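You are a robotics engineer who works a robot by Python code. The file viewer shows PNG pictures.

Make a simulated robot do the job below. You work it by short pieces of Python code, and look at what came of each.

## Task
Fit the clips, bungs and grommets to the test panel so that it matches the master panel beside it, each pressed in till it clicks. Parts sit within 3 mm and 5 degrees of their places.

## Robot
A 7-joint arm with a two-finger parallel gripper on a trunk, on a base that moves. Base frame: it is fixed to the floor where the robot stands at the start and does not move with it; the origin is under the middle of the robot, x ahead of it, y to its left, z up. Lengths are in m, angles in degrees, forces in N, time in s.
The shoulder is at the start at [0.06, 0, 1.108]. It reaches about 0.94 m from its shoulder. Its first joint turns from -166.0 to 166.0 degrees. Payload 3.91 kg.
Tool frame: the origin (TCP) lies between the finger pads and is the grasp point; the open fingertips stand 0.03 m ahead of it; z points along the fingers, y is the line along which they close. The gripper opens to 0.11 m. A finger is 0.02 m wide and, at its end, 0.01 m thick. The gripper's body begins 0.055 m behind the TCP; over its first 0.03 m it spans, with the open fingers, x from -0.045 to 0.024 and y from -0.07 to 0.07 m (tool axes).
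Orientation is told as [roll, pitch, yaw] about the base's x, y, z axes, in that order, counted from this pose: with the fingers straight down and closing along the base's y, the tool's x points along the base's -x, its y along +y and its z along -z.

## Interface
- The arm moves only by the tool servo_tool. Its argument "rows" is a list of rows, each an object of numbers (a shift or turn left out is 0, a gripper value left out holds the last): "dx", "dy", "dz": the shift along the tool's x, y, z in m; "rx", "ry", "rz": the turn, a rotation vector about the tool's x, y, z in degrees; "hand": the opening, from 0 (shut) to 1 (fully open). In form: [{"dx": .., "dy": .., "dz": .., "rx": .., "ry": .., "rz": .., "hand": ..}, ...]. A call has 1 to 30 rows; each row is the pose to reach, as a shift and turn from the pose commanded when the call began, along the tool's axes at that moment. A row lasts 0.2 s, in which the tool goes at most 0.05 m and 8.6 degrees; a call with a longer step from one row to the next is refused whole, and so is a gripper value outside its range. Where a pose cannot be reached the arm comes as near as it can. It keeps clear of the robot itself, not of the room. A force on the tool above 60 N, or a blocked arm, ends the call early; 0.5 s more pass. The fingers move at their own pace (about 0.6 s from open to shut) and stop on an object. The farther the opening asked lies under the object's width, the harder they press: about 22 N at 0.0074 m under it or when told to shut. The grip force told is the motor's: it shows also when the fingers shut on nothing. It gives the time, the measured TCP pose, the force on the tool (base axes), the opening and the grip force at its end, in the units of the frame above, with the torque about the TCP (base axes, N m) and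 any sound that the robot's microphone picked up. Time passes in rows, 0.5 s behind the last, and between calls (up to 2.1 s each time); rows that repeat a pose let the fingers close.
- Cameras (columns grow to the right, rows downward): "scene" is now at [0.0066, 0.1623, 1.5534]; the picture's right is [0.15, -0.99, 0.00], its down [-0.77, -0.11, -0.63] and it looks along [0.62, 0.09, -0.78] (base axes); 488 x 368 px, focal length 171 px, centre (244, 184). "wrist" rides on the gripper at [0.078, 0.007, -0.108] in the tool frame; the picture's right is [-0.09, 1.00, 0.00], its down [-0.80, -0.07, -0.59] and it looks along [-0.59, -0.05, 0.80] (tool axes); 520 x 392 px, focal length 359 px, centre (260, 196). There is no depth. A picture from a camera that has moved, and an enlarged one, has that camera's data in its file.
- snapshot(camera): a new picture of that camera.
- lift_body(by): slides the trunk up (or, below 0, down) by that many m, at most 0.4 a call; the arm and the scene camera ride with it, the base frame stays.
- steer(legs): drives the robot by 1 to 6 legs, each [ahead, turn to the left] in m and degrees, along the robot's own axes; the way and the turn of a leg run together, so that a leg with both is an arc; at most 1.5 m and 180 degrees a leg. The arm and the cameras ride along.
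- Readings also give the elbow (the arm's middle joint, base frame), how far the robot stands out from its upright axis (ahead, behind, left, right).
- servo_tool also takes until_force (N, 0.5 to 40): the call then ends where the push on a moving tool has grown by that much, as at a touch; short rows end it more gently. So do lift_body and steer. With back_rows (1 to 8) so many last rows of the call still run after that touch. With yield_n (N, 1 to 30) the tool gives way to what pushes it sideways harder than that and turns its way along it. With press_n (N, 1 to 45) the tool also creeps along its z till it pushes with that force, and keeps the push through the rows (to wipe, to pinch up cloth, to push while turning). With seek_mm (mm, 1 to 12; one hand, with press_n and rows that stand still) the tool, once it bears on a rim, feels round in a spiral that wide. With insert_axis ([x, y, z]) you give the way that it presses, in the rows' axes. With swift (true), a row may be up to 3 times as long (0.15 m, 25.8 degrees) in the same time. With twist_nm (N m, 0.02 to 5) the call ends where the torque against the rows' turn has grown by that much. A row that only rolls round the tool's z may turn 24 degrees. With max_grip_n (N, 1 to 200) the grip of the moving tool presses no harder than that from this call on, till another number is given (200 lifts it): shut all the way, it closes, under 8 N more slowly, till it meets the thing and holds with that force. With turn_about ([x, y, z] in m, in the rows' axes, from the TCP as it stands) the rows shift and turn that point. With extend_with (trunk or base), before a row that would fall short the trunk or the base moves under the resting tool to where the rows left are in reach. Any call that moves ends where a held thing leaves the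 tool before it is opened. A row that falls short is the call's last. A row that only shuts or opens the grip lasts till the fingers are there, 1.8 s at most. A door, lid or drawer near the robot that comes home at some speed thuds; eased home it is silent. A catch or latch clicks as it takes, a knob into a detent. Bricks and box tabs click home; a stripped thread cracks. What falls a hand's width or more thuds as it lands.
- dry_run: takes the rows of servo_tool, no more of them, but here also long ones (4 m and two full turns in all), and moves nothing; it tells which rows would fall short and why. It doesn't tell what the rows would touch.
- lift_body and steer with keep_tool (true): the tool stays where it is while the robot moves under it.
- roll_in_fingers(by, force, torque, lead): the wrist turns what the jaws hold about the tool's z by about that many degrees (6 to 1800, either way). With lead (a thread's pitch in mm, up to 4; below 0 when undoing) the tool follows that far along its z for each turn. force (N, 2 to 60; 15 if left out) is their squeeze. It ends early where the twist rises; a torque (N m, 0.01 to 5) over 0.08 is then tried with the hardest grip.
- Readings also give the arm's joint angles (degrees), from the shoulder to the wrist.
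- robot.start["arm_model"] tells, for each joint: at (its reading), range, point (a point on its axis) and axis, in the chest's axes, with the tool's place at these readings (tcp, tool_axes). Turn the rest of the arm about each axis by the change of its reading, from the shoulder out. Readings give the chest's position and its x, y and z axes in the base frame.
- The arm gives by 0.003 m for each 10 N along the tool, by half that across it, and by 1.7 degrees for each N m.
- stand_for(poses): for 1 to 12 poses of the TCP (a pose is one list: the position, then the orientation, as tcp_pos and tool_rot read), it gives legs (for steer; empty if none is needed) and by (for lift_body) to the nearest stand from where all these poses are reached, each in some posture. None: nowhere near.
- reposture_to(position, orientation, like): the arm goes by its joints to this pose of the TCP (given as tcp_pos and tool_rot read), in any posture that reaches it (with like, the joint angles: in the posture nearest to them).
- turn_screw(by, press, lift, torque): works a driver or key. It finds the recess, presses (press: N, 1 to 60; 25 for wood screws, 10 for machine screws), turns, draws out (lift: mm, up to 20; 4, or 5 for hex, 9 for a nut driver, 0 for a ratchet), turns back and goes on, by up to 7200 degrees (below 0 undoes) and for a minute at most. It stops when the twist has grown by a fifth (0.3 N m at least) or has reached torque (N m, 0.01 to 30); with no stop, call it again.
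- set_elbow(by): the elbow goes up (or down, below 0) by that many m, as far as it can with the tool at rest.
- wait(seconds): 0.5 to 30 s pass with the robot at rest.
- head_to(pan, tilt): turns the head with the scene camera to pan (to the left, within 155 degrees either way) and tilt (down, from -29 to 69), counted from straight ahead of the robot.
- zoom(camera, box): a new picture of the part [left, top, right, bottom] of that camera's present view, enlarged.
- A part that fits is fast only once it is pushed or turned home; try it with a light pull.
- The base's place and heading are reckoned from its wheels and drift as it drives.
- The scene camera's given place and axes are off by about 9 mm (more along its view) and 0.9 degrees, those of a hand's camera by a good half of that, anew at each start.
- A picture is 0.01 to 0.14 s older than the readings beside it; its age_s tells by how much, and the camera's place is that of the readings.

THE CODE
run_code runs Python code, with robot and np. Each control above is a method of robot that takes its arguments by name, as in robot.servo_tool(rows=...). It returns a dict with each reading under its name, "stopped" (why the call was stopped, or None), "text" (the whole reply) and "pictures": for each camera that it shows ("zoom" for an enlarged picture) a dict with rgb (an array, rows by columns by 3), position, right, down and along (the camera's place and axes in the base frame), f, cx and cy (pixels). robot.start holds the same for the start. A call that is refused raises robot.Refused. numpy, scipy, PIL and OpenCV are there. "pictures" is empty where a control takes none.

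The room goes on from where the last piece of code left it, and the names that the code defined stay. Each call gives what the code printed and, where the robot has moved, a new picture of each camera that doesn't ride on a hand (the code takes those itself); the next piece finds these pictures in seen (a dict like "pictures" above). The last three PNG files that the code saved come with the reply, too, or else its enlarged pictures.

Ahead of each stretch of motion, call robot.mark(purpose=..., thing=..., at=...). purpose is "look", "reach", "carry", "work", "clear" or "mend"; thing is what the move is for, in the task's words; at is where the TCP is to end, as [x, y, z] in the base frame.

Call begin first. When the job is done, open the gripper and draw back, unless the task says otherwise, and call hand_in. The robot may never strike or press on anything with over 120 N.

Request:
begin()

```text
The code runs in /workdir/runs/start0.
t: 0.0
tcp_pos: [0.4625, -0.1264, 1.1847]
tool_rot: [0.0, 0.0, 0.0]
ft_force: [-0.4, 1.0, -0.4]
moment: [0.02, 0.05, 0.0]
width: 0.1101
grip_force: 0.1
joint angles: [26.6, 6.7, 9.9, 104.6, -1.2, 68.8, -16.3]
elbow: [0.1348, -0.0265, 1.4801]
trunk travel left (down, up): [-0.553, 0.057]
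robot x, y, heading: [0.0011, -0.0006, -0.1]
stands out: [0.51, 0.25, 0.258, 0.258]
chest position: [0.0001, 0.0012, 1.1088]
chest axes: [[1.0, 0.0, 0.0], [0.0, 1.0, 0.0], [0.0, 0.0, 1.0]]
head pan, tilt: [8.4, 51.2]
at 0 s; pictures: scene
```

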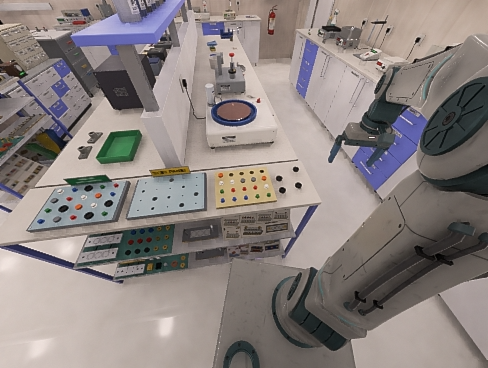

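```python
import numpy as np, cv2
from PIL import Image
print({k:(v if k not in('pictures','text') else None) for k,v in robot.start.items()})
p=robot.start['pictures']['scene']
print({k:v for k,v in p.items() if k!='rgb'})
for i,b in enumerate([[20,160,140,250],[115,155,225,237],[205,150,315,232]]):
    r=robot.zoom(camera='scene',box=b)
    z=r['pictures']['zoom']
    print({k:v for k,v in z.items() if k!='rgb'}, z['rgb'].shape)
    Image.fromarray(z['rgb']).save(f'z{i}.png')
```

```text
{'stopped': None, 'text': None, 't': 0.0, 'tcp_pos': [0.4625, -0.1264, 1.1847], 'tool_rot': [0.0, 0.0, 0.0], 'ft_force': [-0.4, 1.0, -0.4], 'moment': [0.02, 0.05, 0.0], 'width': 0.1101, 'grip_force': 0.1, 'joint angles': [26.6, 6.7, 9.9, 104.6, -1.2, 68.8, -16.3], 'elbow': [0.1348, -0.0265, 1.4801], 'trunk travel left (down, up)': [-0.553, 0.057], 'robot x, y, heading': [0.0011, -0.0006, -0.1], 'stands out': [0.51, 0.25, 0.258, 0.258], 'chest position': [0.0001, 0.0012, 1.1088], 'chest axes': [[1.0, 0.0, 0.0], [0.0, 1.0, 0.0], [0.0, 0.0, 1.0]], 'head pan, tilt': [8.4, 51.2], 'pictures': None, 'arm_model': {'at': [26.59, 6.67, 9.94, 104.59, -1.24, 68.84, -16.27], 'range': [[-164.0, 164.0], [-84.0, 118.0], [-147.0, 147.0], [2.0, 147.0], [-164.0, 164.0], [-115.0, 115.0], [-172.0, 172.0]], 'point': [[0.06, 0.0, -0.1599], [0.06, 0.0, 0.0001], [0.0718, -0.006, 0.1133], [0.1354, -0.0305, 0.3732], [0.2485, -0.0644, 0.368], [0.4616, -0.1266, 0.2821], [0.4616, -0.1266, 0.2121]], 'axis': [[0.0, 0.0, -1.0], [0.4476, 0.8942, 0.0], [0.1038, -0.052, 0.9932], [0.2876, 0.9575, 0.0201], [0.8952, -0.2613, -0.3609], [0.2802, 0.9599, -0.0001], [0.0, -0.0001, -1.0]], 'slides': [False, False, False, False, False, False, False], 'tcp': [0.4616, -0.1266, 0.0771], 'tool_axes': [[-1.0, 0.0, 0.0], [0.0, 1.0, -0.0001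], [0.0, -0.0001, -1.0]]}}
{'position': array([0.0066, 0.1623, 1.5534]), 'right': array([ 0.1463, -0.9892,  0.    ]), 'down': array([-0.7705, -0.114 , -0.6272]), 'along': array([ 0.6204,  0.0917, -0.7789]), 'f': 170.8, 'cx': 244.0, 'cy': 184.0, 'age_s': 0.028}
{'position': array([0.0066, 0.1623, 1.5534]), 'right': array([ 0.1463, -0.9892,  0.    ]), 'down': array([-0.7705, -0.114 , -0.6272]), 'along': array([ 0.6204,  0.0917, -0.7789]), 'f': 694.6, 'cx': 910.9, 'cy': 98.6, 'age_s': 0.028} (368, 488, 3)
{'position': array([0.0066, 0.1623, 1.5534]), 'right': array([ 0.1463, -0.9892,  0.    ]), 'down': array([-0.7705, -0.114 , -0.6272]), 'along': array([ 0.6204,  0.0917, -0.7789]), 'f': 757.7, 'cx': 572.3, 'cy': 130.8, 'age_s': 0.028} (368, 488, 3)
{'position': array([0.0066, 0.1623, 1.5534]), 'right': array([ 0.1463, -0.9892,  0.    ]), 'down': array([-0.7705, -0.114 , -0.6272]), 'along': array([ 0.6204,  0.0917, -0.7789]), 'f': 757.7, 'cx': 173.0, 'cy': 152.9, 'age_s': 0.028} (368, 488, 3)
at 0 s; pictures: z0.png, z1.png, z2.png
```

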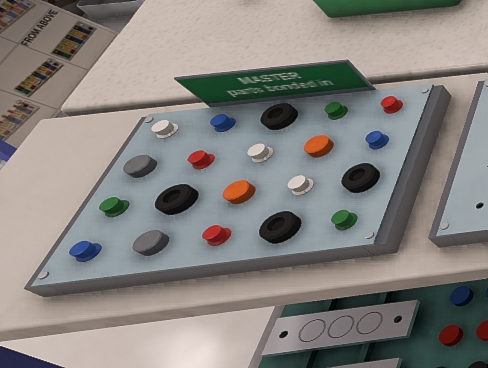

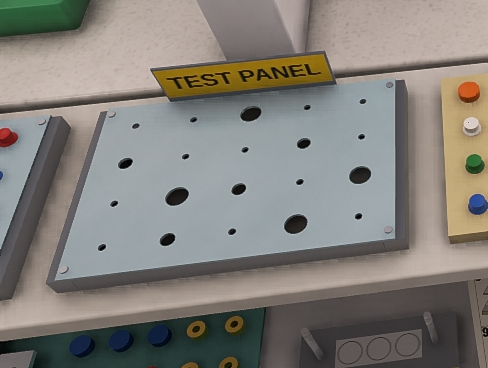

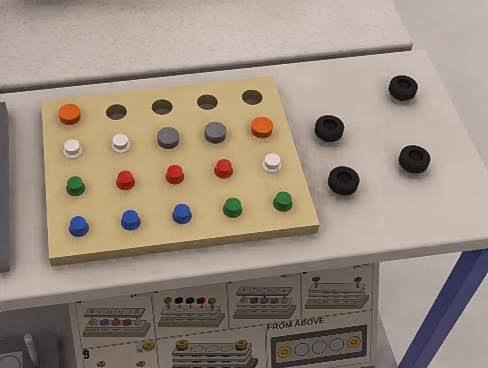

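```python
def zz(cam,b,name,scale=2):
    r=robot.zoom(camera=cam,box=b)
    z=r['pictures']['zoom']
    im=Image.fromarray(z['rgb'])
    im=im.resize((im.width*scale,im.height*scale),Image.BICUBIC)
    im.save(name)
    return z
zm=zz('scene',[25,165,130,244],'z0.png')
zt=zz('scene',[124,160,212,226],'z1.png')
zy=zz('scene',[210,155,306,227],'z2.png')
```

```text
at 0 s; pictures: z0.png, z1.png, z2.png
```

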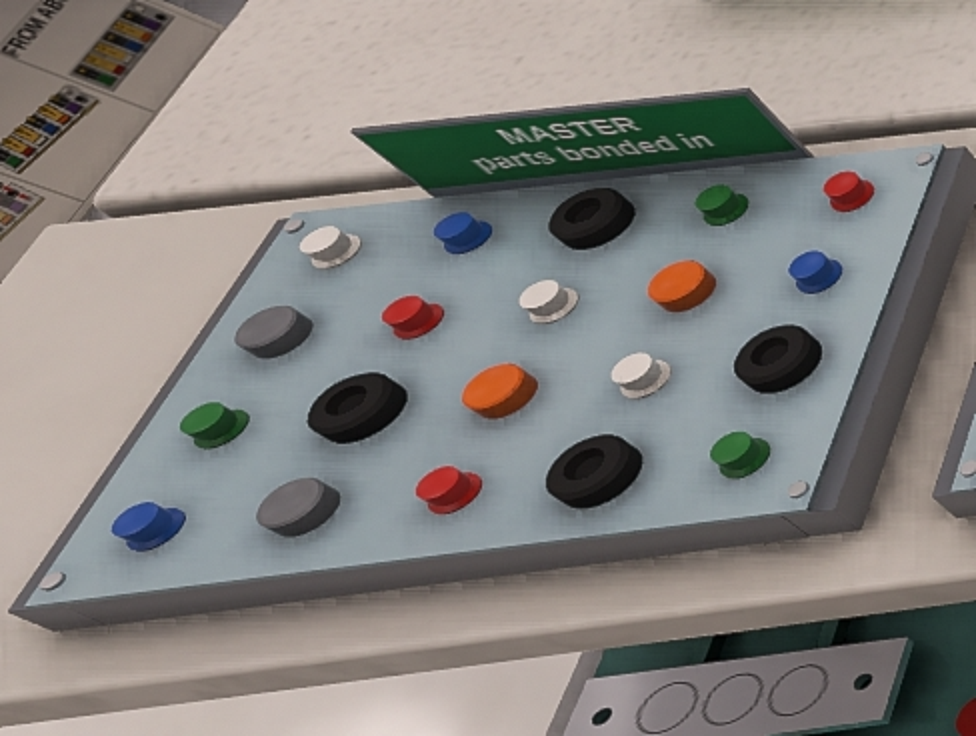

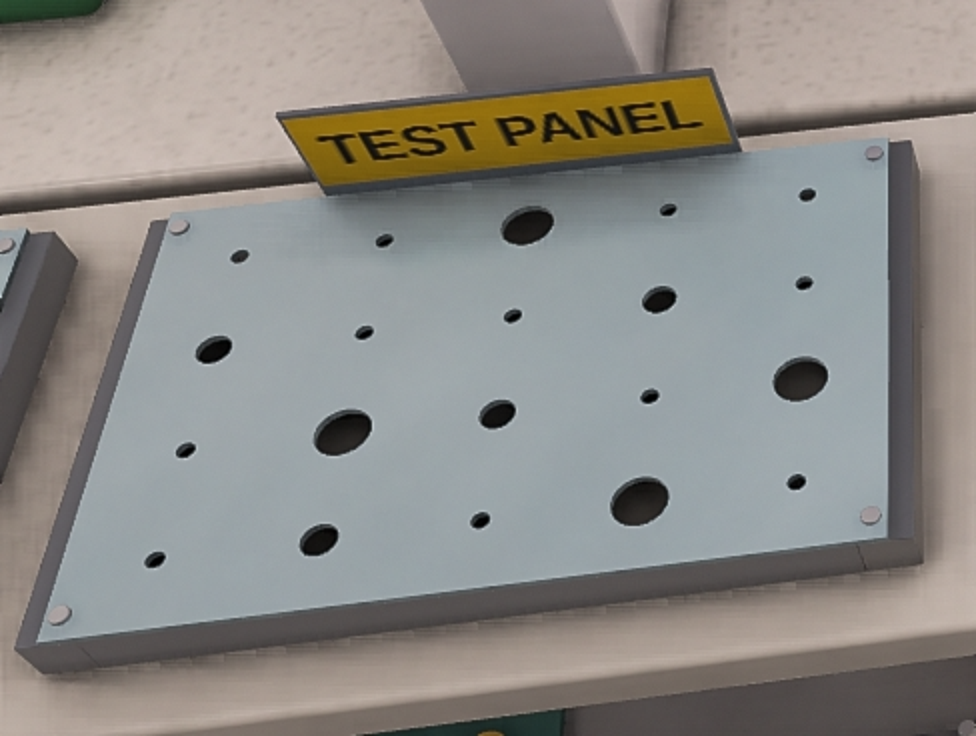

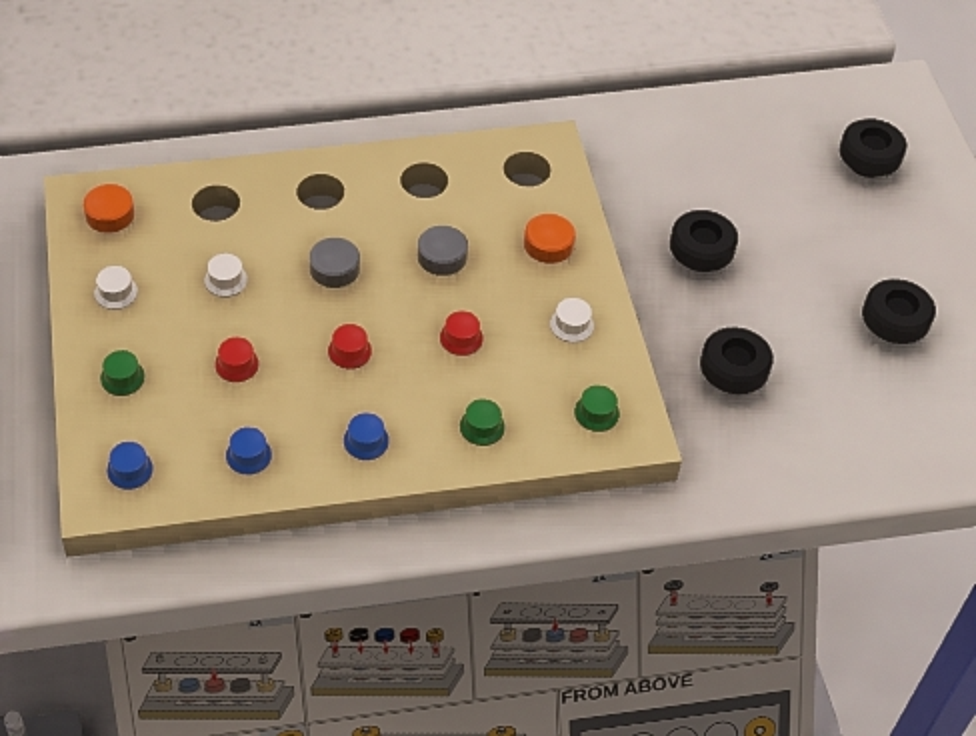

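```python
r=robot.snapshot(camera='wrist'); w0=r['pictures']['wrist']
print({k:v for k,v in w0.items() if k!='rgb'})
Image.fromarray(w0['rgb']).resize((1040,784),Image.BICUBIC).save('z0.png')
zl=zz('scene',[220,170,360,276],'z1.png')
zg=zz('scene',[310,100,410,175],'z2.png')
def ray(p,u,v):
    d=p['along']+p['right']*(u-p['cx'])/p['f']+p['down']*(v-p['cy'])/p['f']
    return d/np.linalg.norm(d)
def onz(p,u,v,z):
    d=ray(p,u,v); return p['position']+d*(z-p['position'][2])/d[2]
def proj(p,X):
    d=np.asarray(X)-p['position']
    return np.stack([p['cx']+p['f']*(d@p['right'])/(d@p['along']),p['cy']+p['f']*(d@p['down'])/(d@p['along'])],-1)
for z in (0.75,0.8,0.85,0.9):
    print(z,[onz(zt,u/2,v/2,z).round(3) for u,v in [(240,256),(807,194),(155,560),(796,482)]],[onz(zy,u/2,v/2,z).round(3) for u,v in [(110,210),(527,168),(130,470),(597,410),(900,310)]])
```

```text
{'position': array([ 0.3843, -0.1197,  1.2936]), 'right': array([8.91e-02, 9.96e-01, 3.00e-04]), 'down': array([ 0.8012, -0.072 ,  0.5941]), 'along': array([ 0.5917, -0.0527, -0.8044]), 'f': 359.0, 'cx': 260.0, 'cy': 196.0, 'age_s': 0.039}
0.75 [array([0.568, 0.849, 0.75 ]), array([0.656, 0.556, 0.75 ]), array([0.384, 0.794, 0.75 ]), array([0.472, 0.501, 0.75 ])] [array([0.693, 0.411, 0.75 ]), array([0.767, 0.159, 0.75 ]), array([0.508, 0.356, 0.75 ]), array([0.586, 0.105, 0.75 ]), array([ 0.685, -0.068,  0.75 ])]
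0.8 [array([0.533, 0.806, 0.8  ]), array([0.616, 0.532, 0.8  ]), array([0.36 , 0.755, 0.8  ]), array([0.443, 0.48 , 0.8  ])] [array([0.651, 0.396, 0.8  ]), array([0.719, 0.159, 0.8  ]), array([0.477, 0.344, 0.8  ]), array([0.55 , 0.108, 0.8  ]), array([ 0.642, -0.054,  0.8  ])]
0.85 [array([0.498, 0.763, 0.85 ]), array([0.576, 0.507, 0.85 ]), array([0.337, 0.715, 0.85 ]), array([0.414, 0.459, 0.85 ])] [array([0.608, 0.38 , 0.85 ]), array([0.672, 0.159, 0.85 ]), array([0.446, 0.332, 0.85 ]), array([0.514, 0.112, 0.85 ]), array([ 0.6 , -0.04,  0.85])]
0.9 [array([0.463, 0.721, 0.9  ]), array([0.535, 0.483, 0.9  ]), array([0.313, 0.676, 0.9  ]), array([0.385, 0.438, 0.9  ])] [array([0.565, 0.365, 0.9  ]), array([0.625, 0.159, 0.9  ]), array([0.415, 0.32 , 0.9  ]), array([0.478, 0.115, 0.9  ]), array([ 0.558, -0.025,  0.9  ])]
at 0 s; pictures: z0.png, z1.png, z2.png
```

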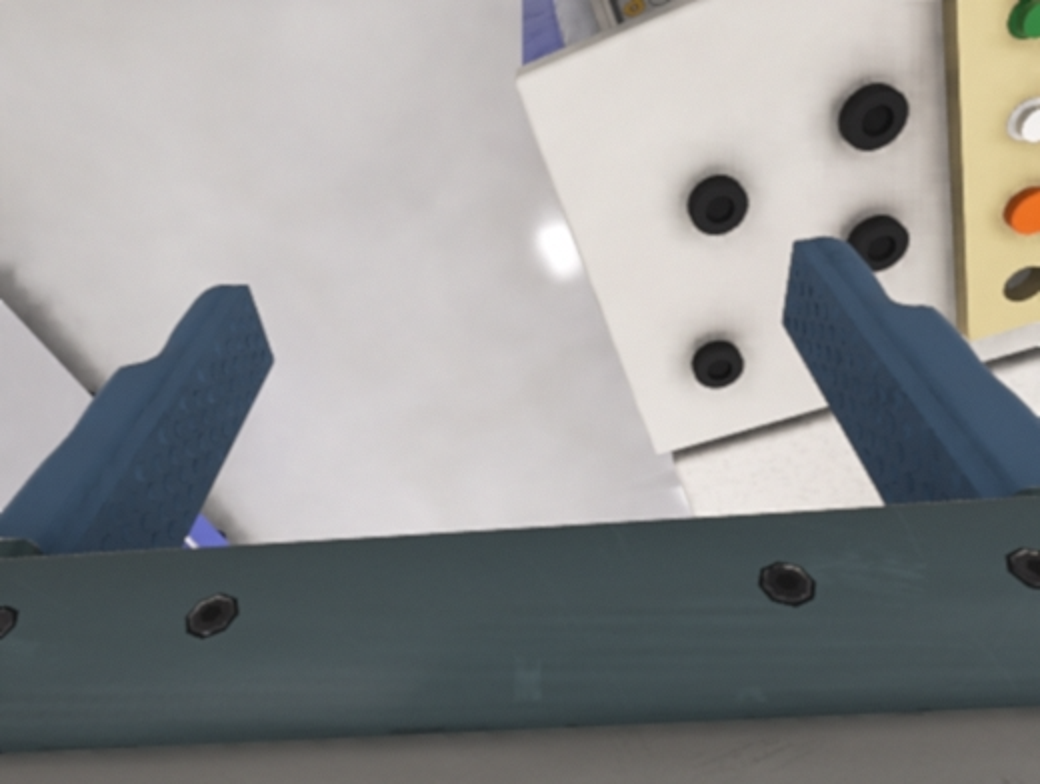

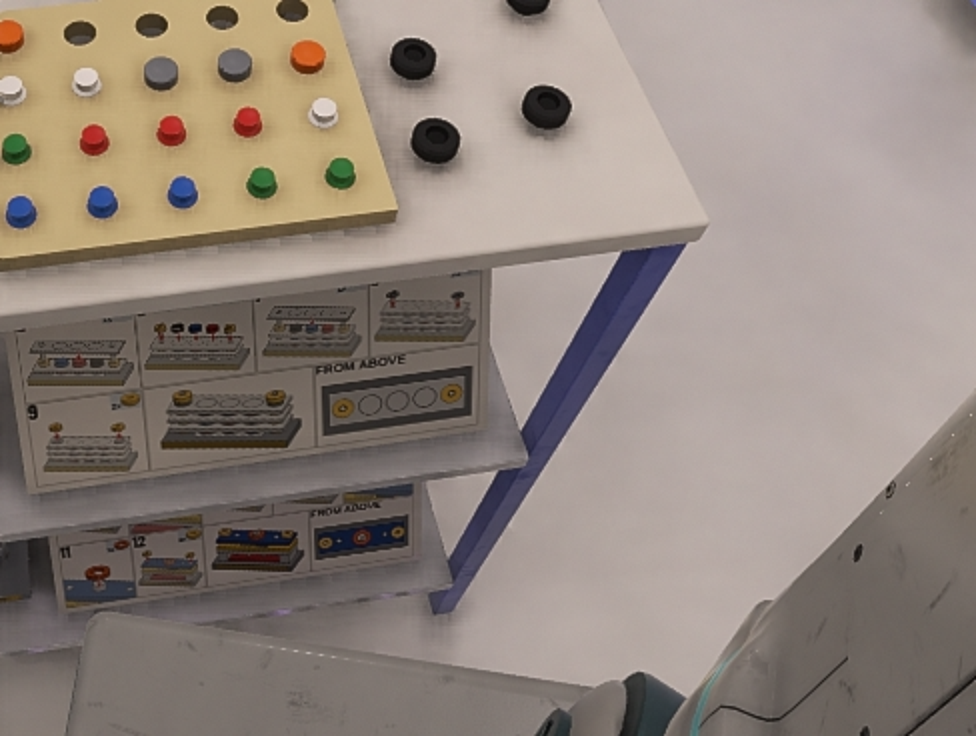

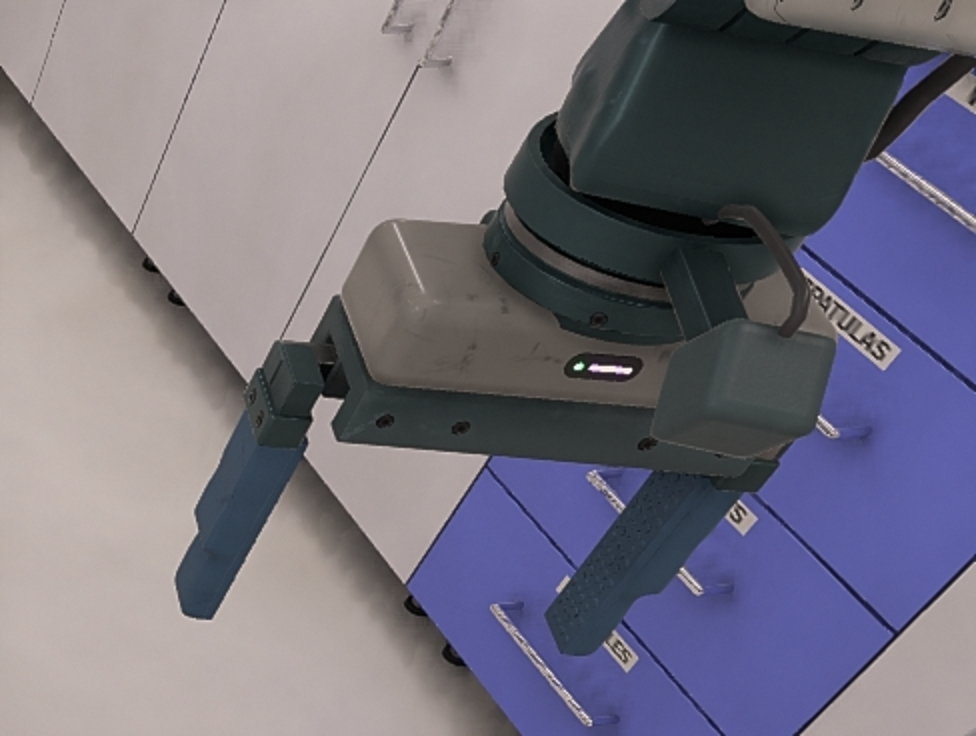

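```python
def tri(obs):
    A=np.zeros((3,3));b=np.zeros(3)
    for p,u,v in obs:
        d=ray(p,u,v);M=np.eye(3)-np.outer(d,d);A+=M;b+=M@p['position']
    X=np.linalg.solve(A,b)
    res=[np.linalg.norm(np.cross(X-p['position'],ray(p,u,v))) for p,u,v in obs]
    return X,np.round(res,4)
for n,a,(p,b) in [('Ga',(877,118),(zy,(737,350))),('Gb',(881,244),(zy,(704,232))),('Gc',(719,206),(zy,(901,302))),('Gd',(719,367),(zy,(875,139))),('cfar',(660,453),(zy,(923,60))),('cnear',(518,76),(zl,(708,223))),('trayfar',(970,338),(zy,(574,121))),('hole',(1026,283),(zy,(527,168)))]:
    X,res=tri([(w0,a[0]/2,a[1]/2),(p,b[0]/2,b[1]/2)])
    print(n,X.round(4),res)
print(onz(zl,443/2,612/2,0))
a=zz('scene',[272,172,304,196],'z0.png')
b=zz('wrist',[330,30,470,135],'z1.png')
c=zz('scene',[240,170,276,197],'z2.png')
```

```text
Ga [0.5069 0.0538 0.9165] [0.0021 0.0021]
Gb [0.5783 0.0704 0.9155] [0.0016 0.0016]
Gc [ 0.5478 -0.0226  0.9151] [0.0022 0.0022]
Gd [ 0.657  -0.0149  0.9132] [0.0011 0.0011]
cfar [ 0.7421 -0.0482  0.895 ] [0.0002 0.0002]
cnear [ 0.4747 -0.1268  0.8971] [0.0023 0.0023]
trayfar [0.647  0.1382 0.9145] [0.0004 0.0004]
hole [0.6097 0.1595 0.9156] [0.0002 0.0002]
[ 0.47920953 -0.11353528  0.        ]
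at 0 s; pictures: z0.png, z1.png, z2.png
```

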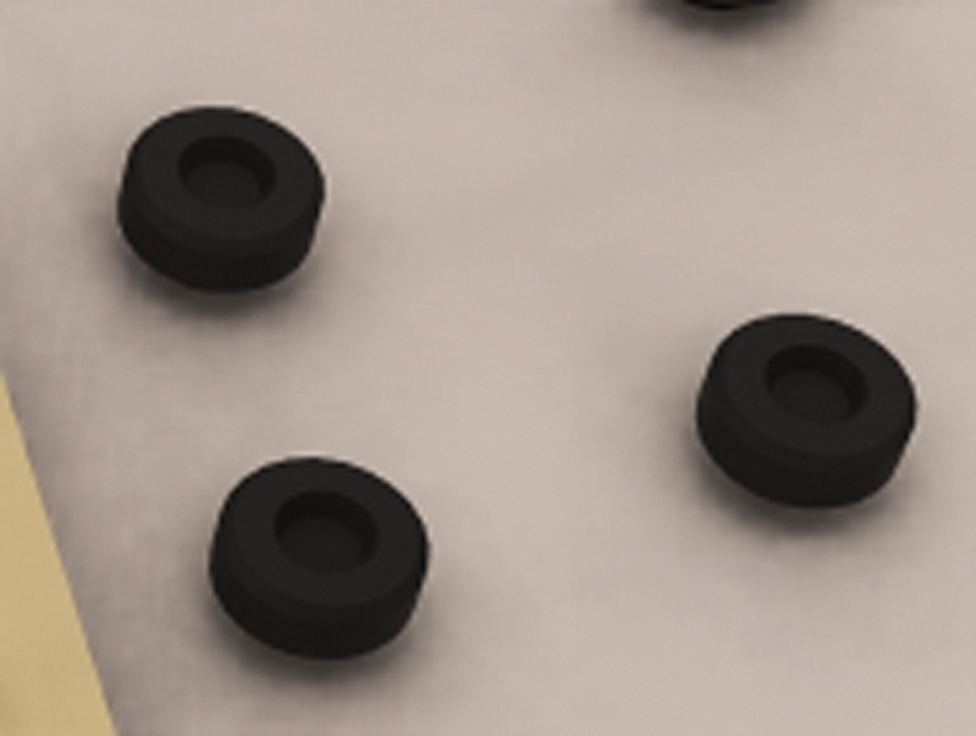

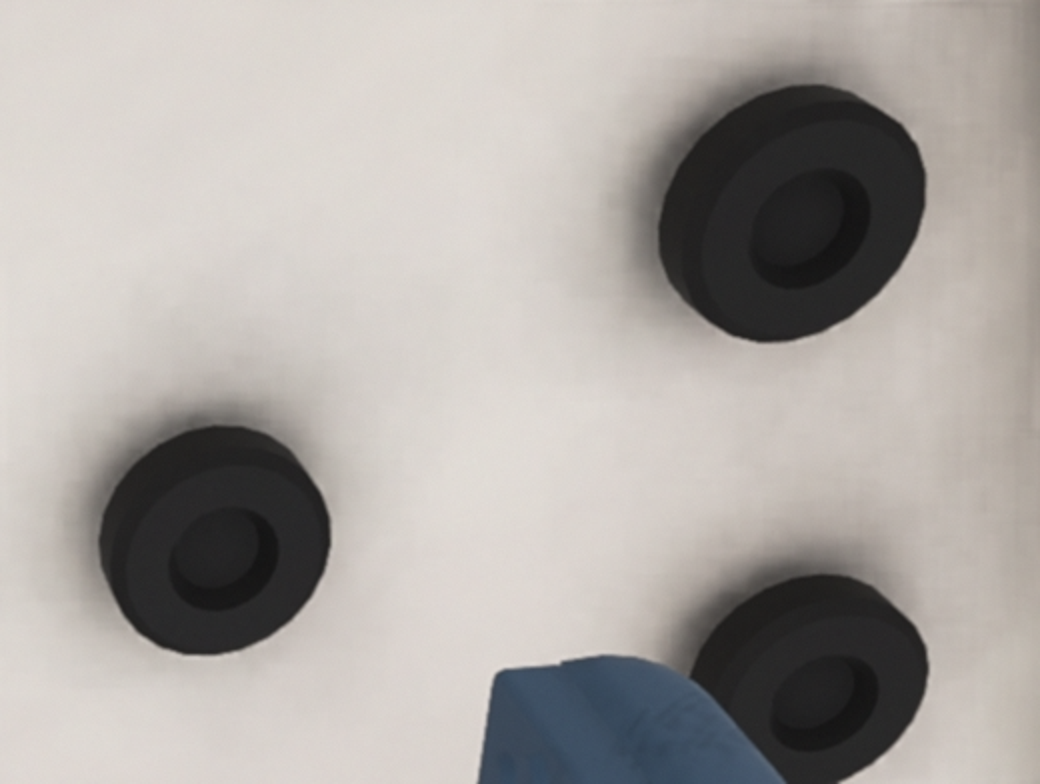

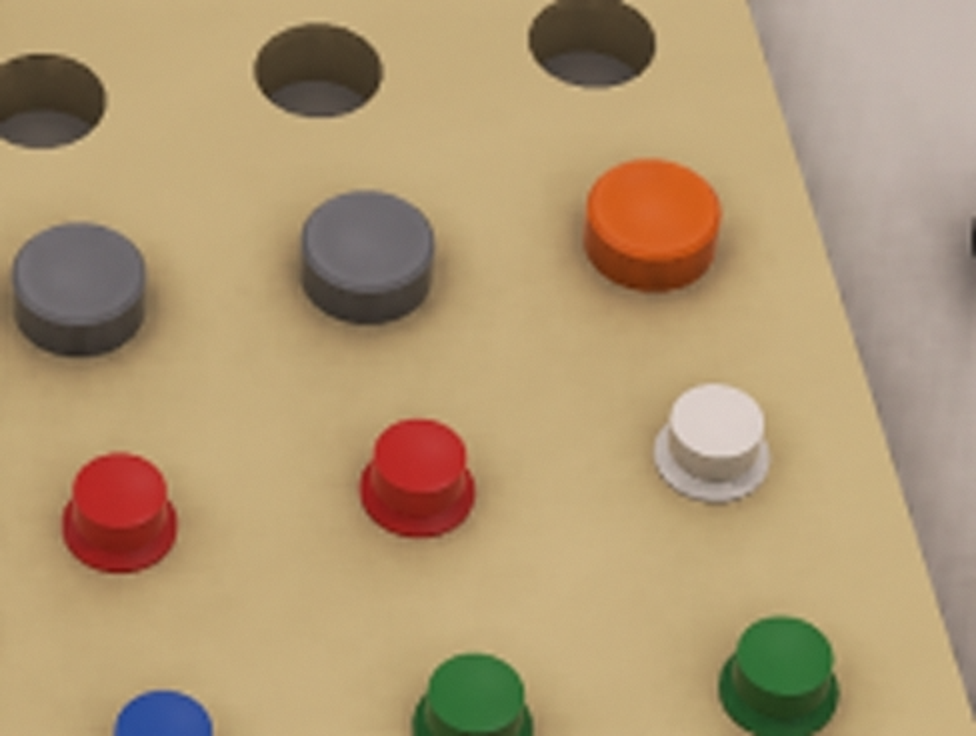

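```python
s0=robot.start['pictures']['scene']
th=np.radians(16.5); n=np.array([np.cos(th),np.sin(th),0]); t=np.array([-np.sin(th),np.cos(th),0])
def AS(X): return np.round([X@n,X@t,X[2]],3)
for z in (0.2,0.25,0.3,0.35,0.4): print('basecorner',z,onz(zl,92/2,614/2,z).round(3), onz(s0,215,366,z).round(3))
for z in (0.92,0.925,0.93): print([AS(onz(zt,u/2,v/2,z)) for u,v in [(240,256),(807,194),(155,560),(796,482),(326,194),(742,152),(922,537),(15,648)]])
print([AS(onz(zt,u/2,v/2,0.897)) for u,v in [(922,563),(45,674)]])
def ona(p,u,v,a):
    d=ray(p,u,v); return p['position']+d*(a-p['position']@n)/(d@n)
print('sign',AS(ona(zt,276/2,113/2,0.655)),AS(ona(zt,713/2,68/2,0.655)),AS(ona(zt,742/2,152/2,0.655)))
print('shelf',AS(ona(s0,160,35,0.72)),AS(ona(s0,72,40,0.72)))
P=[[0.657,-0.015,0.94,0,0,16.5],[0.548,-0.022,0.94,0,0,16.5],[0.445,0.70,0.95,0,0,16.5],[0.445,0.70,1.02,0,0,16.5],[0.30,0.655,0.95,0,0,16.5]]
print(robot.stand_for(poses=P)['text'])
a=zz('scene',[60,0,280,166],'z0.png')
b=zz('scene',[90,200,310,366],'z1.png')
c=zz('wrist',[40,120,180,226],'z2.png')
```

```text
basecorner 0.2 [0.361 0.299 0.2  ] [-0.204  0.292  0.2  ]
basecorner 0.25 [0.348 0.293 0.25 ] [-0.196  0.287  0.25 ]
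basecorner 0.3 [0.334 0.288 0.3  ] [-0.189  0.282  0.3  ]
basecorner 0.35 [0.321 0.283 0.35 ] [-0.181  0.277  0.35 ]
basecorner 0.4 [0.308 0.278 0.4  ] [-0.173  0.272  0.4  ]
[array([0.63 , 0.547, 0.92 ]), array([0.632, 0.306, 0.92 ]), array([0.479, 0.547, 0.92 ]), array([0.48 , 0.306, 0.92 ]), array([0.662, 0.517, 0.92 ]), array([0.661, 0.336, 0.92 ]), array([0.448, 0.257, 0.92 ]), array([0.447, 0.589, 0.92 ])]
[array([0.626, 0.544, 0.925]), array([0.627, 0.305, 0.925]), array([0.475, 0.544, 0.925]), array([0.477, 0.304, 0.925]), array([0.657, 0.514, 0.925]), array([0.657, 0.334, 0.925]), array([0.445, 0.256, 0.925]), array([0.444, 0.585, 0.925])]
[array([0.621, 0.541, 0.93 ]), array([0.623, 0.304, 0.93 ]), array([0.472, 0.541, 0.93 ]), array([0.473, 0.303, 0.93 ]), array([0.652, 0.511, 0.93 ]), array([0.652, 0.333, 0.93 ]), array([0.442, 0.255, 0.93 ]), array([0.441, 0.582, 0.93 ])]
[array([0.45 , 0.26 , 0.897]), array([0.449, 0.59 , 0.897])]
sign [0.655 0.513 0.978] [0.655 0.333 0.98 ] [0.655 0.334 0.927]
shelf [0.72  0.302 1.44 ] [0.72  0.54  1.435]
legs: [[0.0, 71.6], [0.2372, 0.0], [0.0, -56.6]]
by: 0.0
at 0 s; pictures: scene, z0.png, z1.png, z2.png
```

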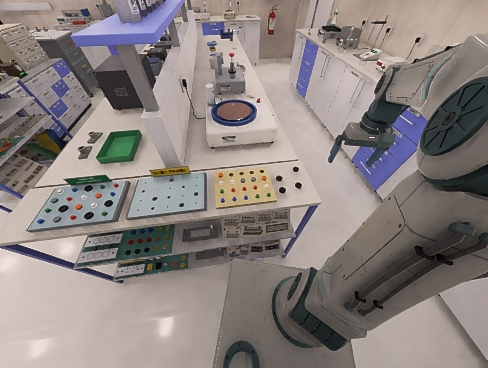

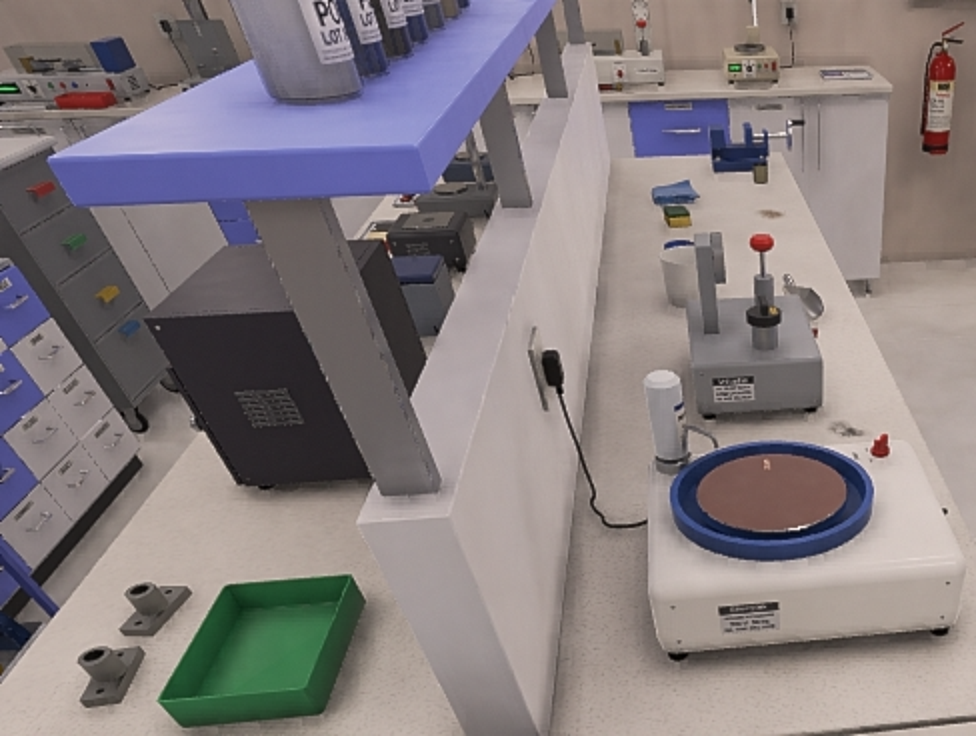

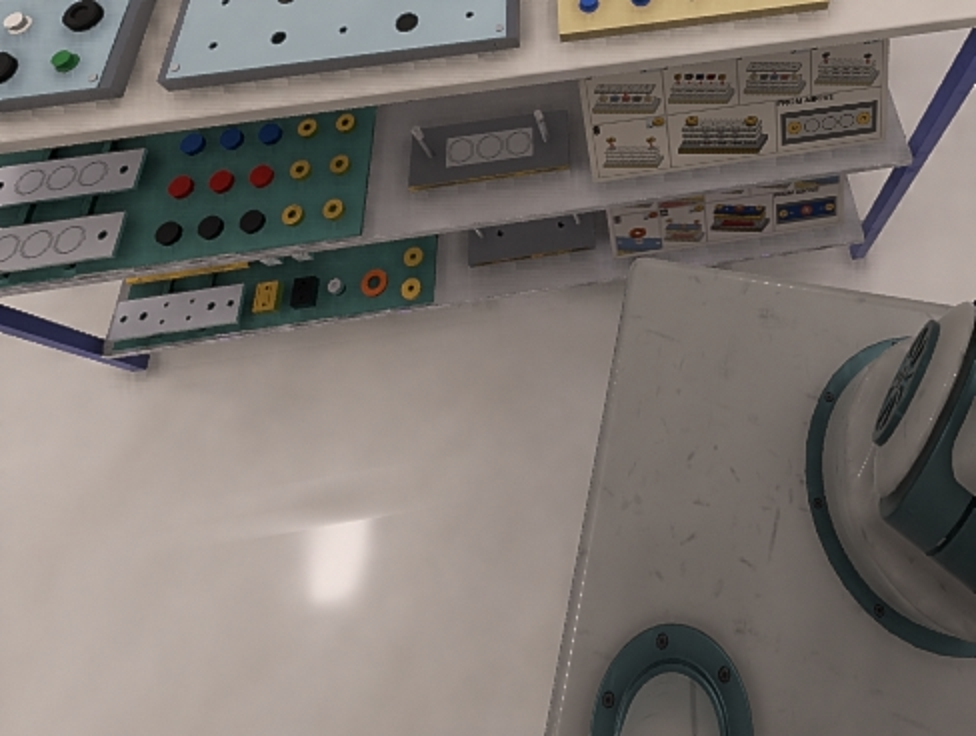

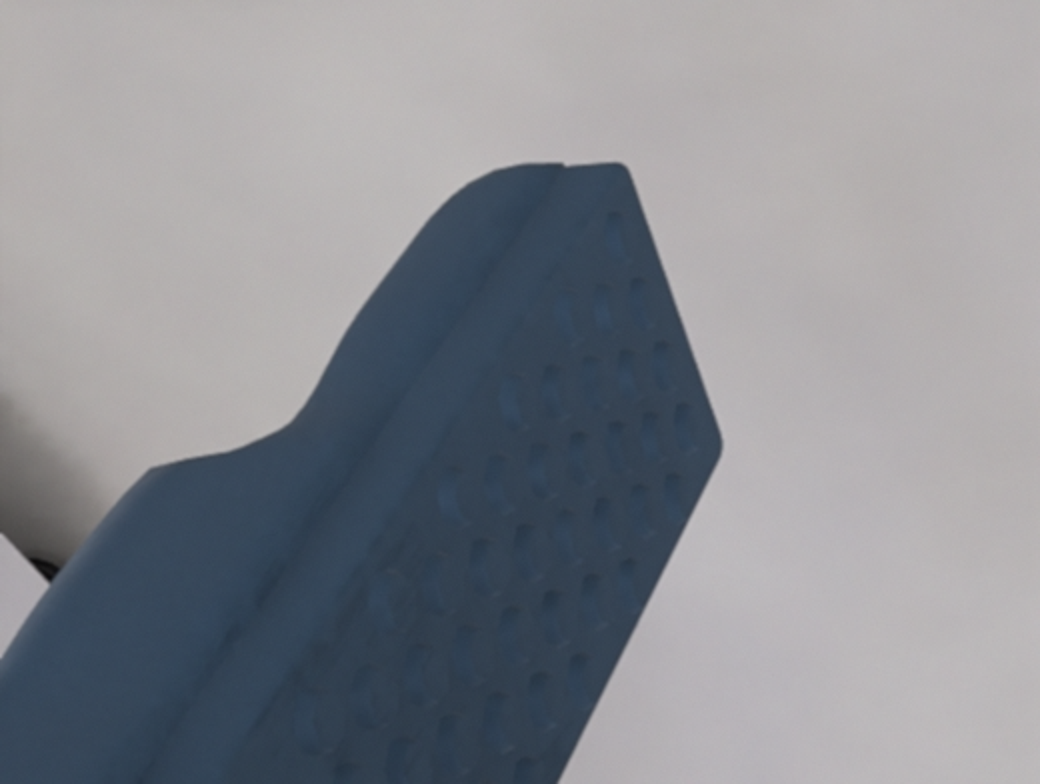

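```python
def sim(legs,x=0,y=0,h=0):
    mx=0
    for d,a in legs:
        for i in range(100):
            h+=np.radians(a)/100; x+=d/100*np.cos(h); y+=d/100*np.sin(h)
            for cx,cy in [(0.265,0.258),(0.265,-0.258),(-0.25,0.258),(-0.25,-0.258)]:
                mx=max(mx,np.array([x+cx*np.cos(h)-cy*np.sin(h),y+cx*np.sin(h)+cy*np.cos(h),0])@n)
    return x,y,h,mx
legs=[[0,102],[0.105,0],[0.09,-85.5]]
x,y,h,mx=sim(legs); print(x,y,np.degrees(h),mx,AS(np.array([x,y,0])))
at=[x+0.4625*np.cos(h)+0.1264*np.sin(h),y+0.4625*np.sin(h)-0.1264*np.cos(h),1.185]
robot.mark(purpose='reach',thing='stand in front of the parts and the test panel',at=[float(v) for v in at])
r=robot.steer(legs=legs); print(r['text']); print(r['pictures'].keys())
```

```text
0.020557575992547057 0.17275897646226185 16.500000000000185 0.3993025657055049 [0.069 0.16  0.   ]
t: 9.4
tcp_pos: [0.5026, 0.1706, 1.1852]
tool_rot: [0.0, 0.0, 15.1]
ft_force: [0.4, -0.4, 0.5]
moment: [-0.02, 0.0, 0.01]
width: 0.1101
grip_force: 0.0
joint angles: [26.5, 6.6, 9.9, 104.6, -1.2, 68.9, -16.3]
elbow: [0.1625, 0.1772, 1.4798]
trunk travel left (down, up): [-0.553, 0.057]
robot x, y, heading: [0.0273, 0.1695, 15.0]
stands out: [0.51, 0.25, 0.258, 0.258]
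chest position: [0.0246, 0.1727, 1.1078]
chest axes: [[0.9655, 0.2602, -0.0001], [-0.2602, 0.9655, -0.0001], [0.0, 0.0001, 1.0]]
head pan, tilt: [8.4, 51.2]
dict_keys([])
at 9 s; pictures: scene
```

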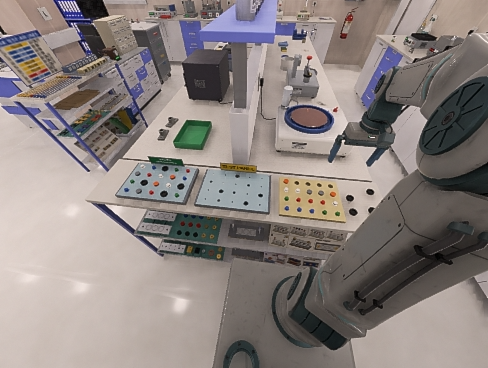

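```python
last=r
def mosaic(cam,k=3,region=None):
    # high-res picture assembled from zoom tiles
    r=robot.snapshot(camera=cam); p=r['pictures'][cam]
    H,W=p['rgb'].shape[:2]
    big=cv2.resize(p['rgb'],(W*k,H*k),interpolation=cv2.INTER_CUBIC)
    q=dict(p); q['f']=p['f']*k; q['cx']=p['cx']*k; q['cy']=p['cy']*k
    x0,y0,x1,y1=region if region else (0,0,W,H)
    tw,thh=W/k,H/k
    xs=np.linspace(x0,max(x0,x1-tw),max(1,int(np.ceil((x1-x0)/tw-1e-6)))); ys=np.linspace(y0,max(y0,y1-thh),max(1,int(np.ceil((y1-y0)/thh-1e-6))))
    for yy in ys:
        for xx in xs:
            xx=round(xx*k)/k; yy=round(yy*k)/k
            z=robot.zoom(camera=cam,box=[float(xx),float(yy),float(xx+tw),float(yy+thh)])['pictures']['zoom']
            ox=q['cx']-z['cx']; oy=q['cy']-z['cy']
            if abs(z['f']-q['f'])>0.5 or abs(ox-round(ox))>0.11 or abs(oy-round(oy))>0.11: print('tile mismatch',z['f'],q['f'],ox,oy)
            ox=int(round(ox));oy=int(round(oy))
            big[oy:oy+H,ox:ox+W]=z['rgb']
    q['rgb']=big; q['k']=k; q['r']={kk:v for kk,v in r.items() if kk!='pictures'}
    return q
S1=mosaic('scene',4,(110,150,390,242))
W1=mosaic('wrist',4,(0,0,520,294))
print(S1['r']); print({k:v for k,v in W1.items() if k not in('rgb','r')})
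Image.fromarray(S1['rgb'][600:968,440:1560]).save('z0.png')
Image.fromarray(W1['rgb']).resize((1040,784),Image.LANCZOS).save('z1.png')
```

```text
{'stopped': None, 'text': 'taken', 'taken': ''}
{'position': array([0.4257, 0.1575, 1.2937]), 'right': array([-0.1753,  0.9845, -0.0012]), 'down': array([0.7912, 0.1417, 0.595 ]), 'along': array([ 0.586 ,  0.1033, -0.8037]), 'f': 1436.0, 'cx': 1040.0, 'cy': 784.0, 'age_s': 0.041, 'k': 4}
at 9 s; pictures: z0.png, z1.png
```

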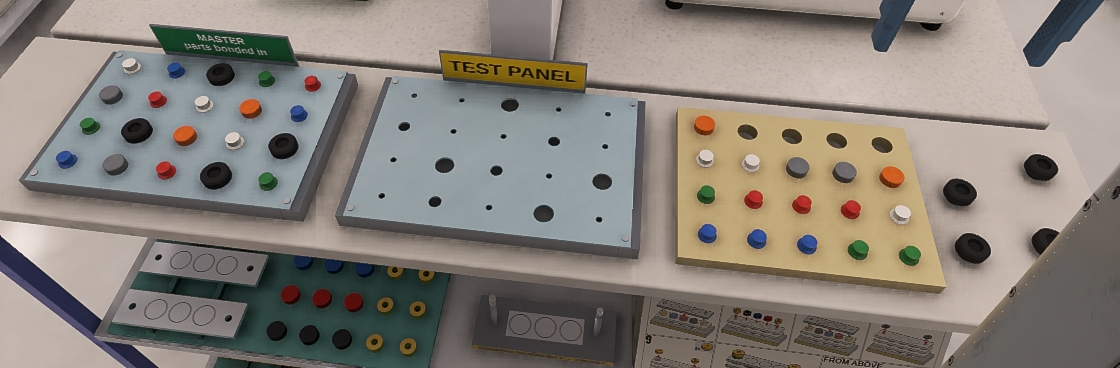

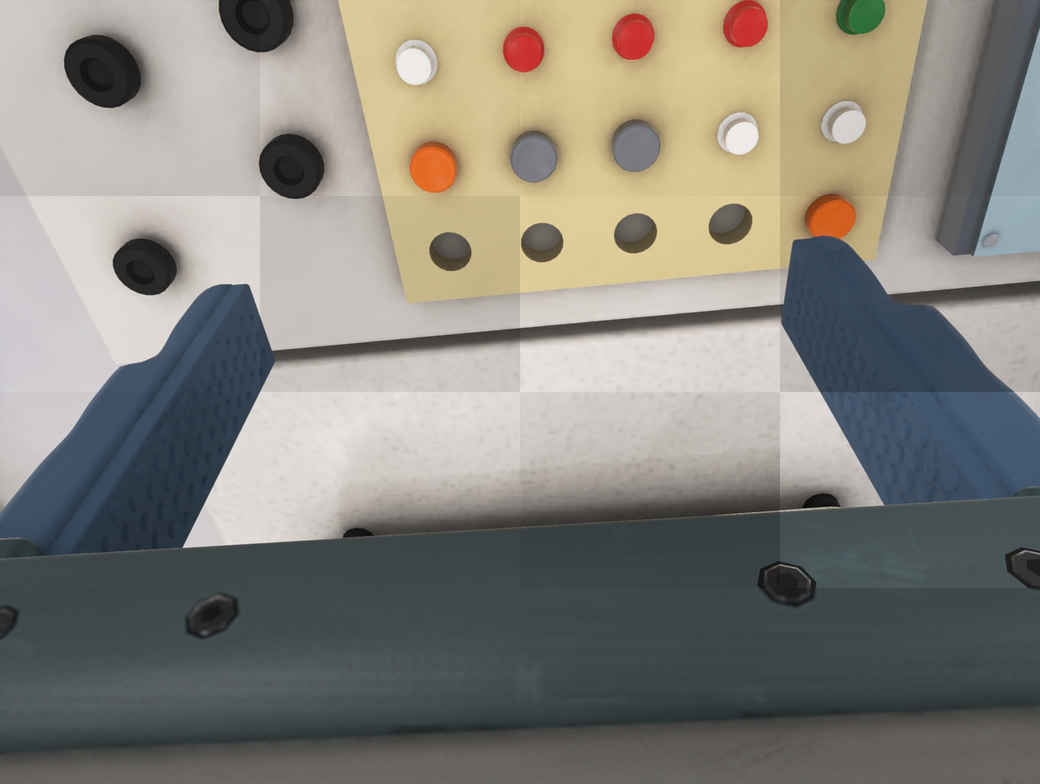

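```python
from scipy.optimize import least_squares
from scipy.spatial.transform import Rotation as Rot
from scipy import ndimage as ndi
def mosaic(cam,k=3,region=None):
    r=robot.snapshot(camera=cam); p=r['pictures'][cam]
    H,W=p['rgb'].shape[:2]
    ref=cv2.resize(p['rgb'],(W*k,H*k),interpolation=cv2.INTER_CUBIC); big=ref.copy()
    q=dict(p); q['f']=p['f']*k; q['cx']=p['cx']*k; q['cy']=p['cy']*k
    x0,y0,x1,y1=region if region else (0,0,W,H)
    tw,thh=W/k,H/k
    xs=np.linspace(x0,max(x0,x1-tw),max(1,int(np.ceil((x1-x0)/tw-1e-6)))); ys=np.linspace(y0,max(y0,y1-thh),max(1,int(np.ceil((y1-y0)/thh-1e-6))))
    for yy in ys:
        for xx in xs:
            xx=round(xx*k)/k; yy=round(yy*k)/k
            z=robot.zoom(camera=cam,box=[float(xx),float(yy),float(xx+tw),float(yy+thh)])['pictures']['zoom']
            ox=q['cx']-z['cx']; oy=q['cy']-z['cy']
            if abs(z['f']-q['f'])>0.5 or abs(ox-round(ox))>0.11 or abs(oy-round(oy))>0.11: print('tile mismatch',z['f'],q['f'],ox,oy)
            ox=int(round(ox));oy=int(round(oy))
            g=ref[oy:oy+H,ox:ox+W].reshape(-1,3).mean(0)/z['rgb'].reshape(-1,3).mean(0)
            big[oy:oy+H,ox:ox+W]=np.clip(z['rgb']*g,0,255)
    q['rgb']=big; q['k']=k; q['cam']=cam; q['r']={kk:v for kk,v in last.items() if kk!='pictures'}
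    return q
S1=mosaic('scene',4,(110,150,390,242))
W1=mosaic('wrist',4,(0,0,520,294))
R0=np.diag([-1.,1,-1])
def toolR(rot): return Rot.from_euler('xyz',rot,degrees=True).as_matrix()@R0
def camR(p):
    M=np.stack([p['right'],p['down'],p['along']],1); U,_,Vt=np.linalg.svd(M); return U@Vt
for p,rr in [(w0,robot.start),(W1,last)]:
    R=toolR(rr['tool_rot']); print(R.T@(p['position']-np.array(rr['tcp_pos'])),(R.T@camR(p)).T.round(4))
hp=[[(414,96),(461,100),(510,105),(558,110),(608,114)],[(404,126),(453,131),(503,136),(554,141),(605,147)],[(393,160),(444,165),(496,171),(549,176),(602,182)],[(381,196),(435,202),(489,207),(543,213),(599,219)]]
tp=[[(704,125),(747,132),(792,136),(837,141),(882,145)],[(705,158),(751,162),(797,167),(844,172),(891,176)],[(706,194),(754,199),(802,204),(851,209),(900,214)],[(707,233),(757,238),(807,244),(858,250),(910,255)]]
master=[['white','blue','grom','green','red'],['grey','red','white','orange','blue'],['green','grom','orange','white','grom'],['blue','grey','red','grom','green']]
tray=[['orange',None,None,None,None],['white','white','grey','grey','orange'],['green','red','red','red','white'],['blue','blue','blue','green','green']]
kind=lambda c:{'grom':'grom','grey':'bung','orange':'bung'}.get(c,'clip')
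for a,b in zip([(731,223),(635,233),(542,242),(450,251)],tp[0][1:]):
    print(tri([(W1,a[0]*2,a[1]*2),(S1,b[0]+440,b[1]+600)]))
print(tri([(W1,991*2,240*2),(S1,633+440,103+600)]))
Image.fromarray(W1['rgb'][520:800,360:640]).resize((1120,1120),Image.BICUBIC).save('z0.png')
Image.fromarray(W1['rgb'][420:700,1500:1780]).resize((1120,1120),Image.BICUBIC).save('z1.png')
```

```text
[ 0.0782  0.0067 -0.1089] [[-8.920e-02  9.960e-01 -3.000e-04]
 [-8.012e-01 -7.190e-02 -5.941e-01]
 [-5.917e-01 -5.270e-02  8.044e-01]]
[ 0.07765745  0.00738511 -0.1085    ] [[-0.0872  0.9962  0.0013]
 [-0.8007 -0.0693 -0.595 ]
 [-0.5926 -0.0529  0.8037]]
(array([0.56707247, 0.303542  , 0.9133666 ]), array([0.0015, 0.0015]))
(array([0.58250636, 0.25232327, 0.91324472]), array([0.0017, 0.0017]))
(array([0.59731727, 0.20146224, 0.91242112]), array([0.0015, 0.0015]))
(array([0.61232601, 0.15081771, 0.91240818]), array([0.0021, 0.0021]))
(array([0.54649726, 0.44301249, 0.92541746]), array([0.0009, 0.0009]))
at 9 s; pictures: z0.png, z1.png
```

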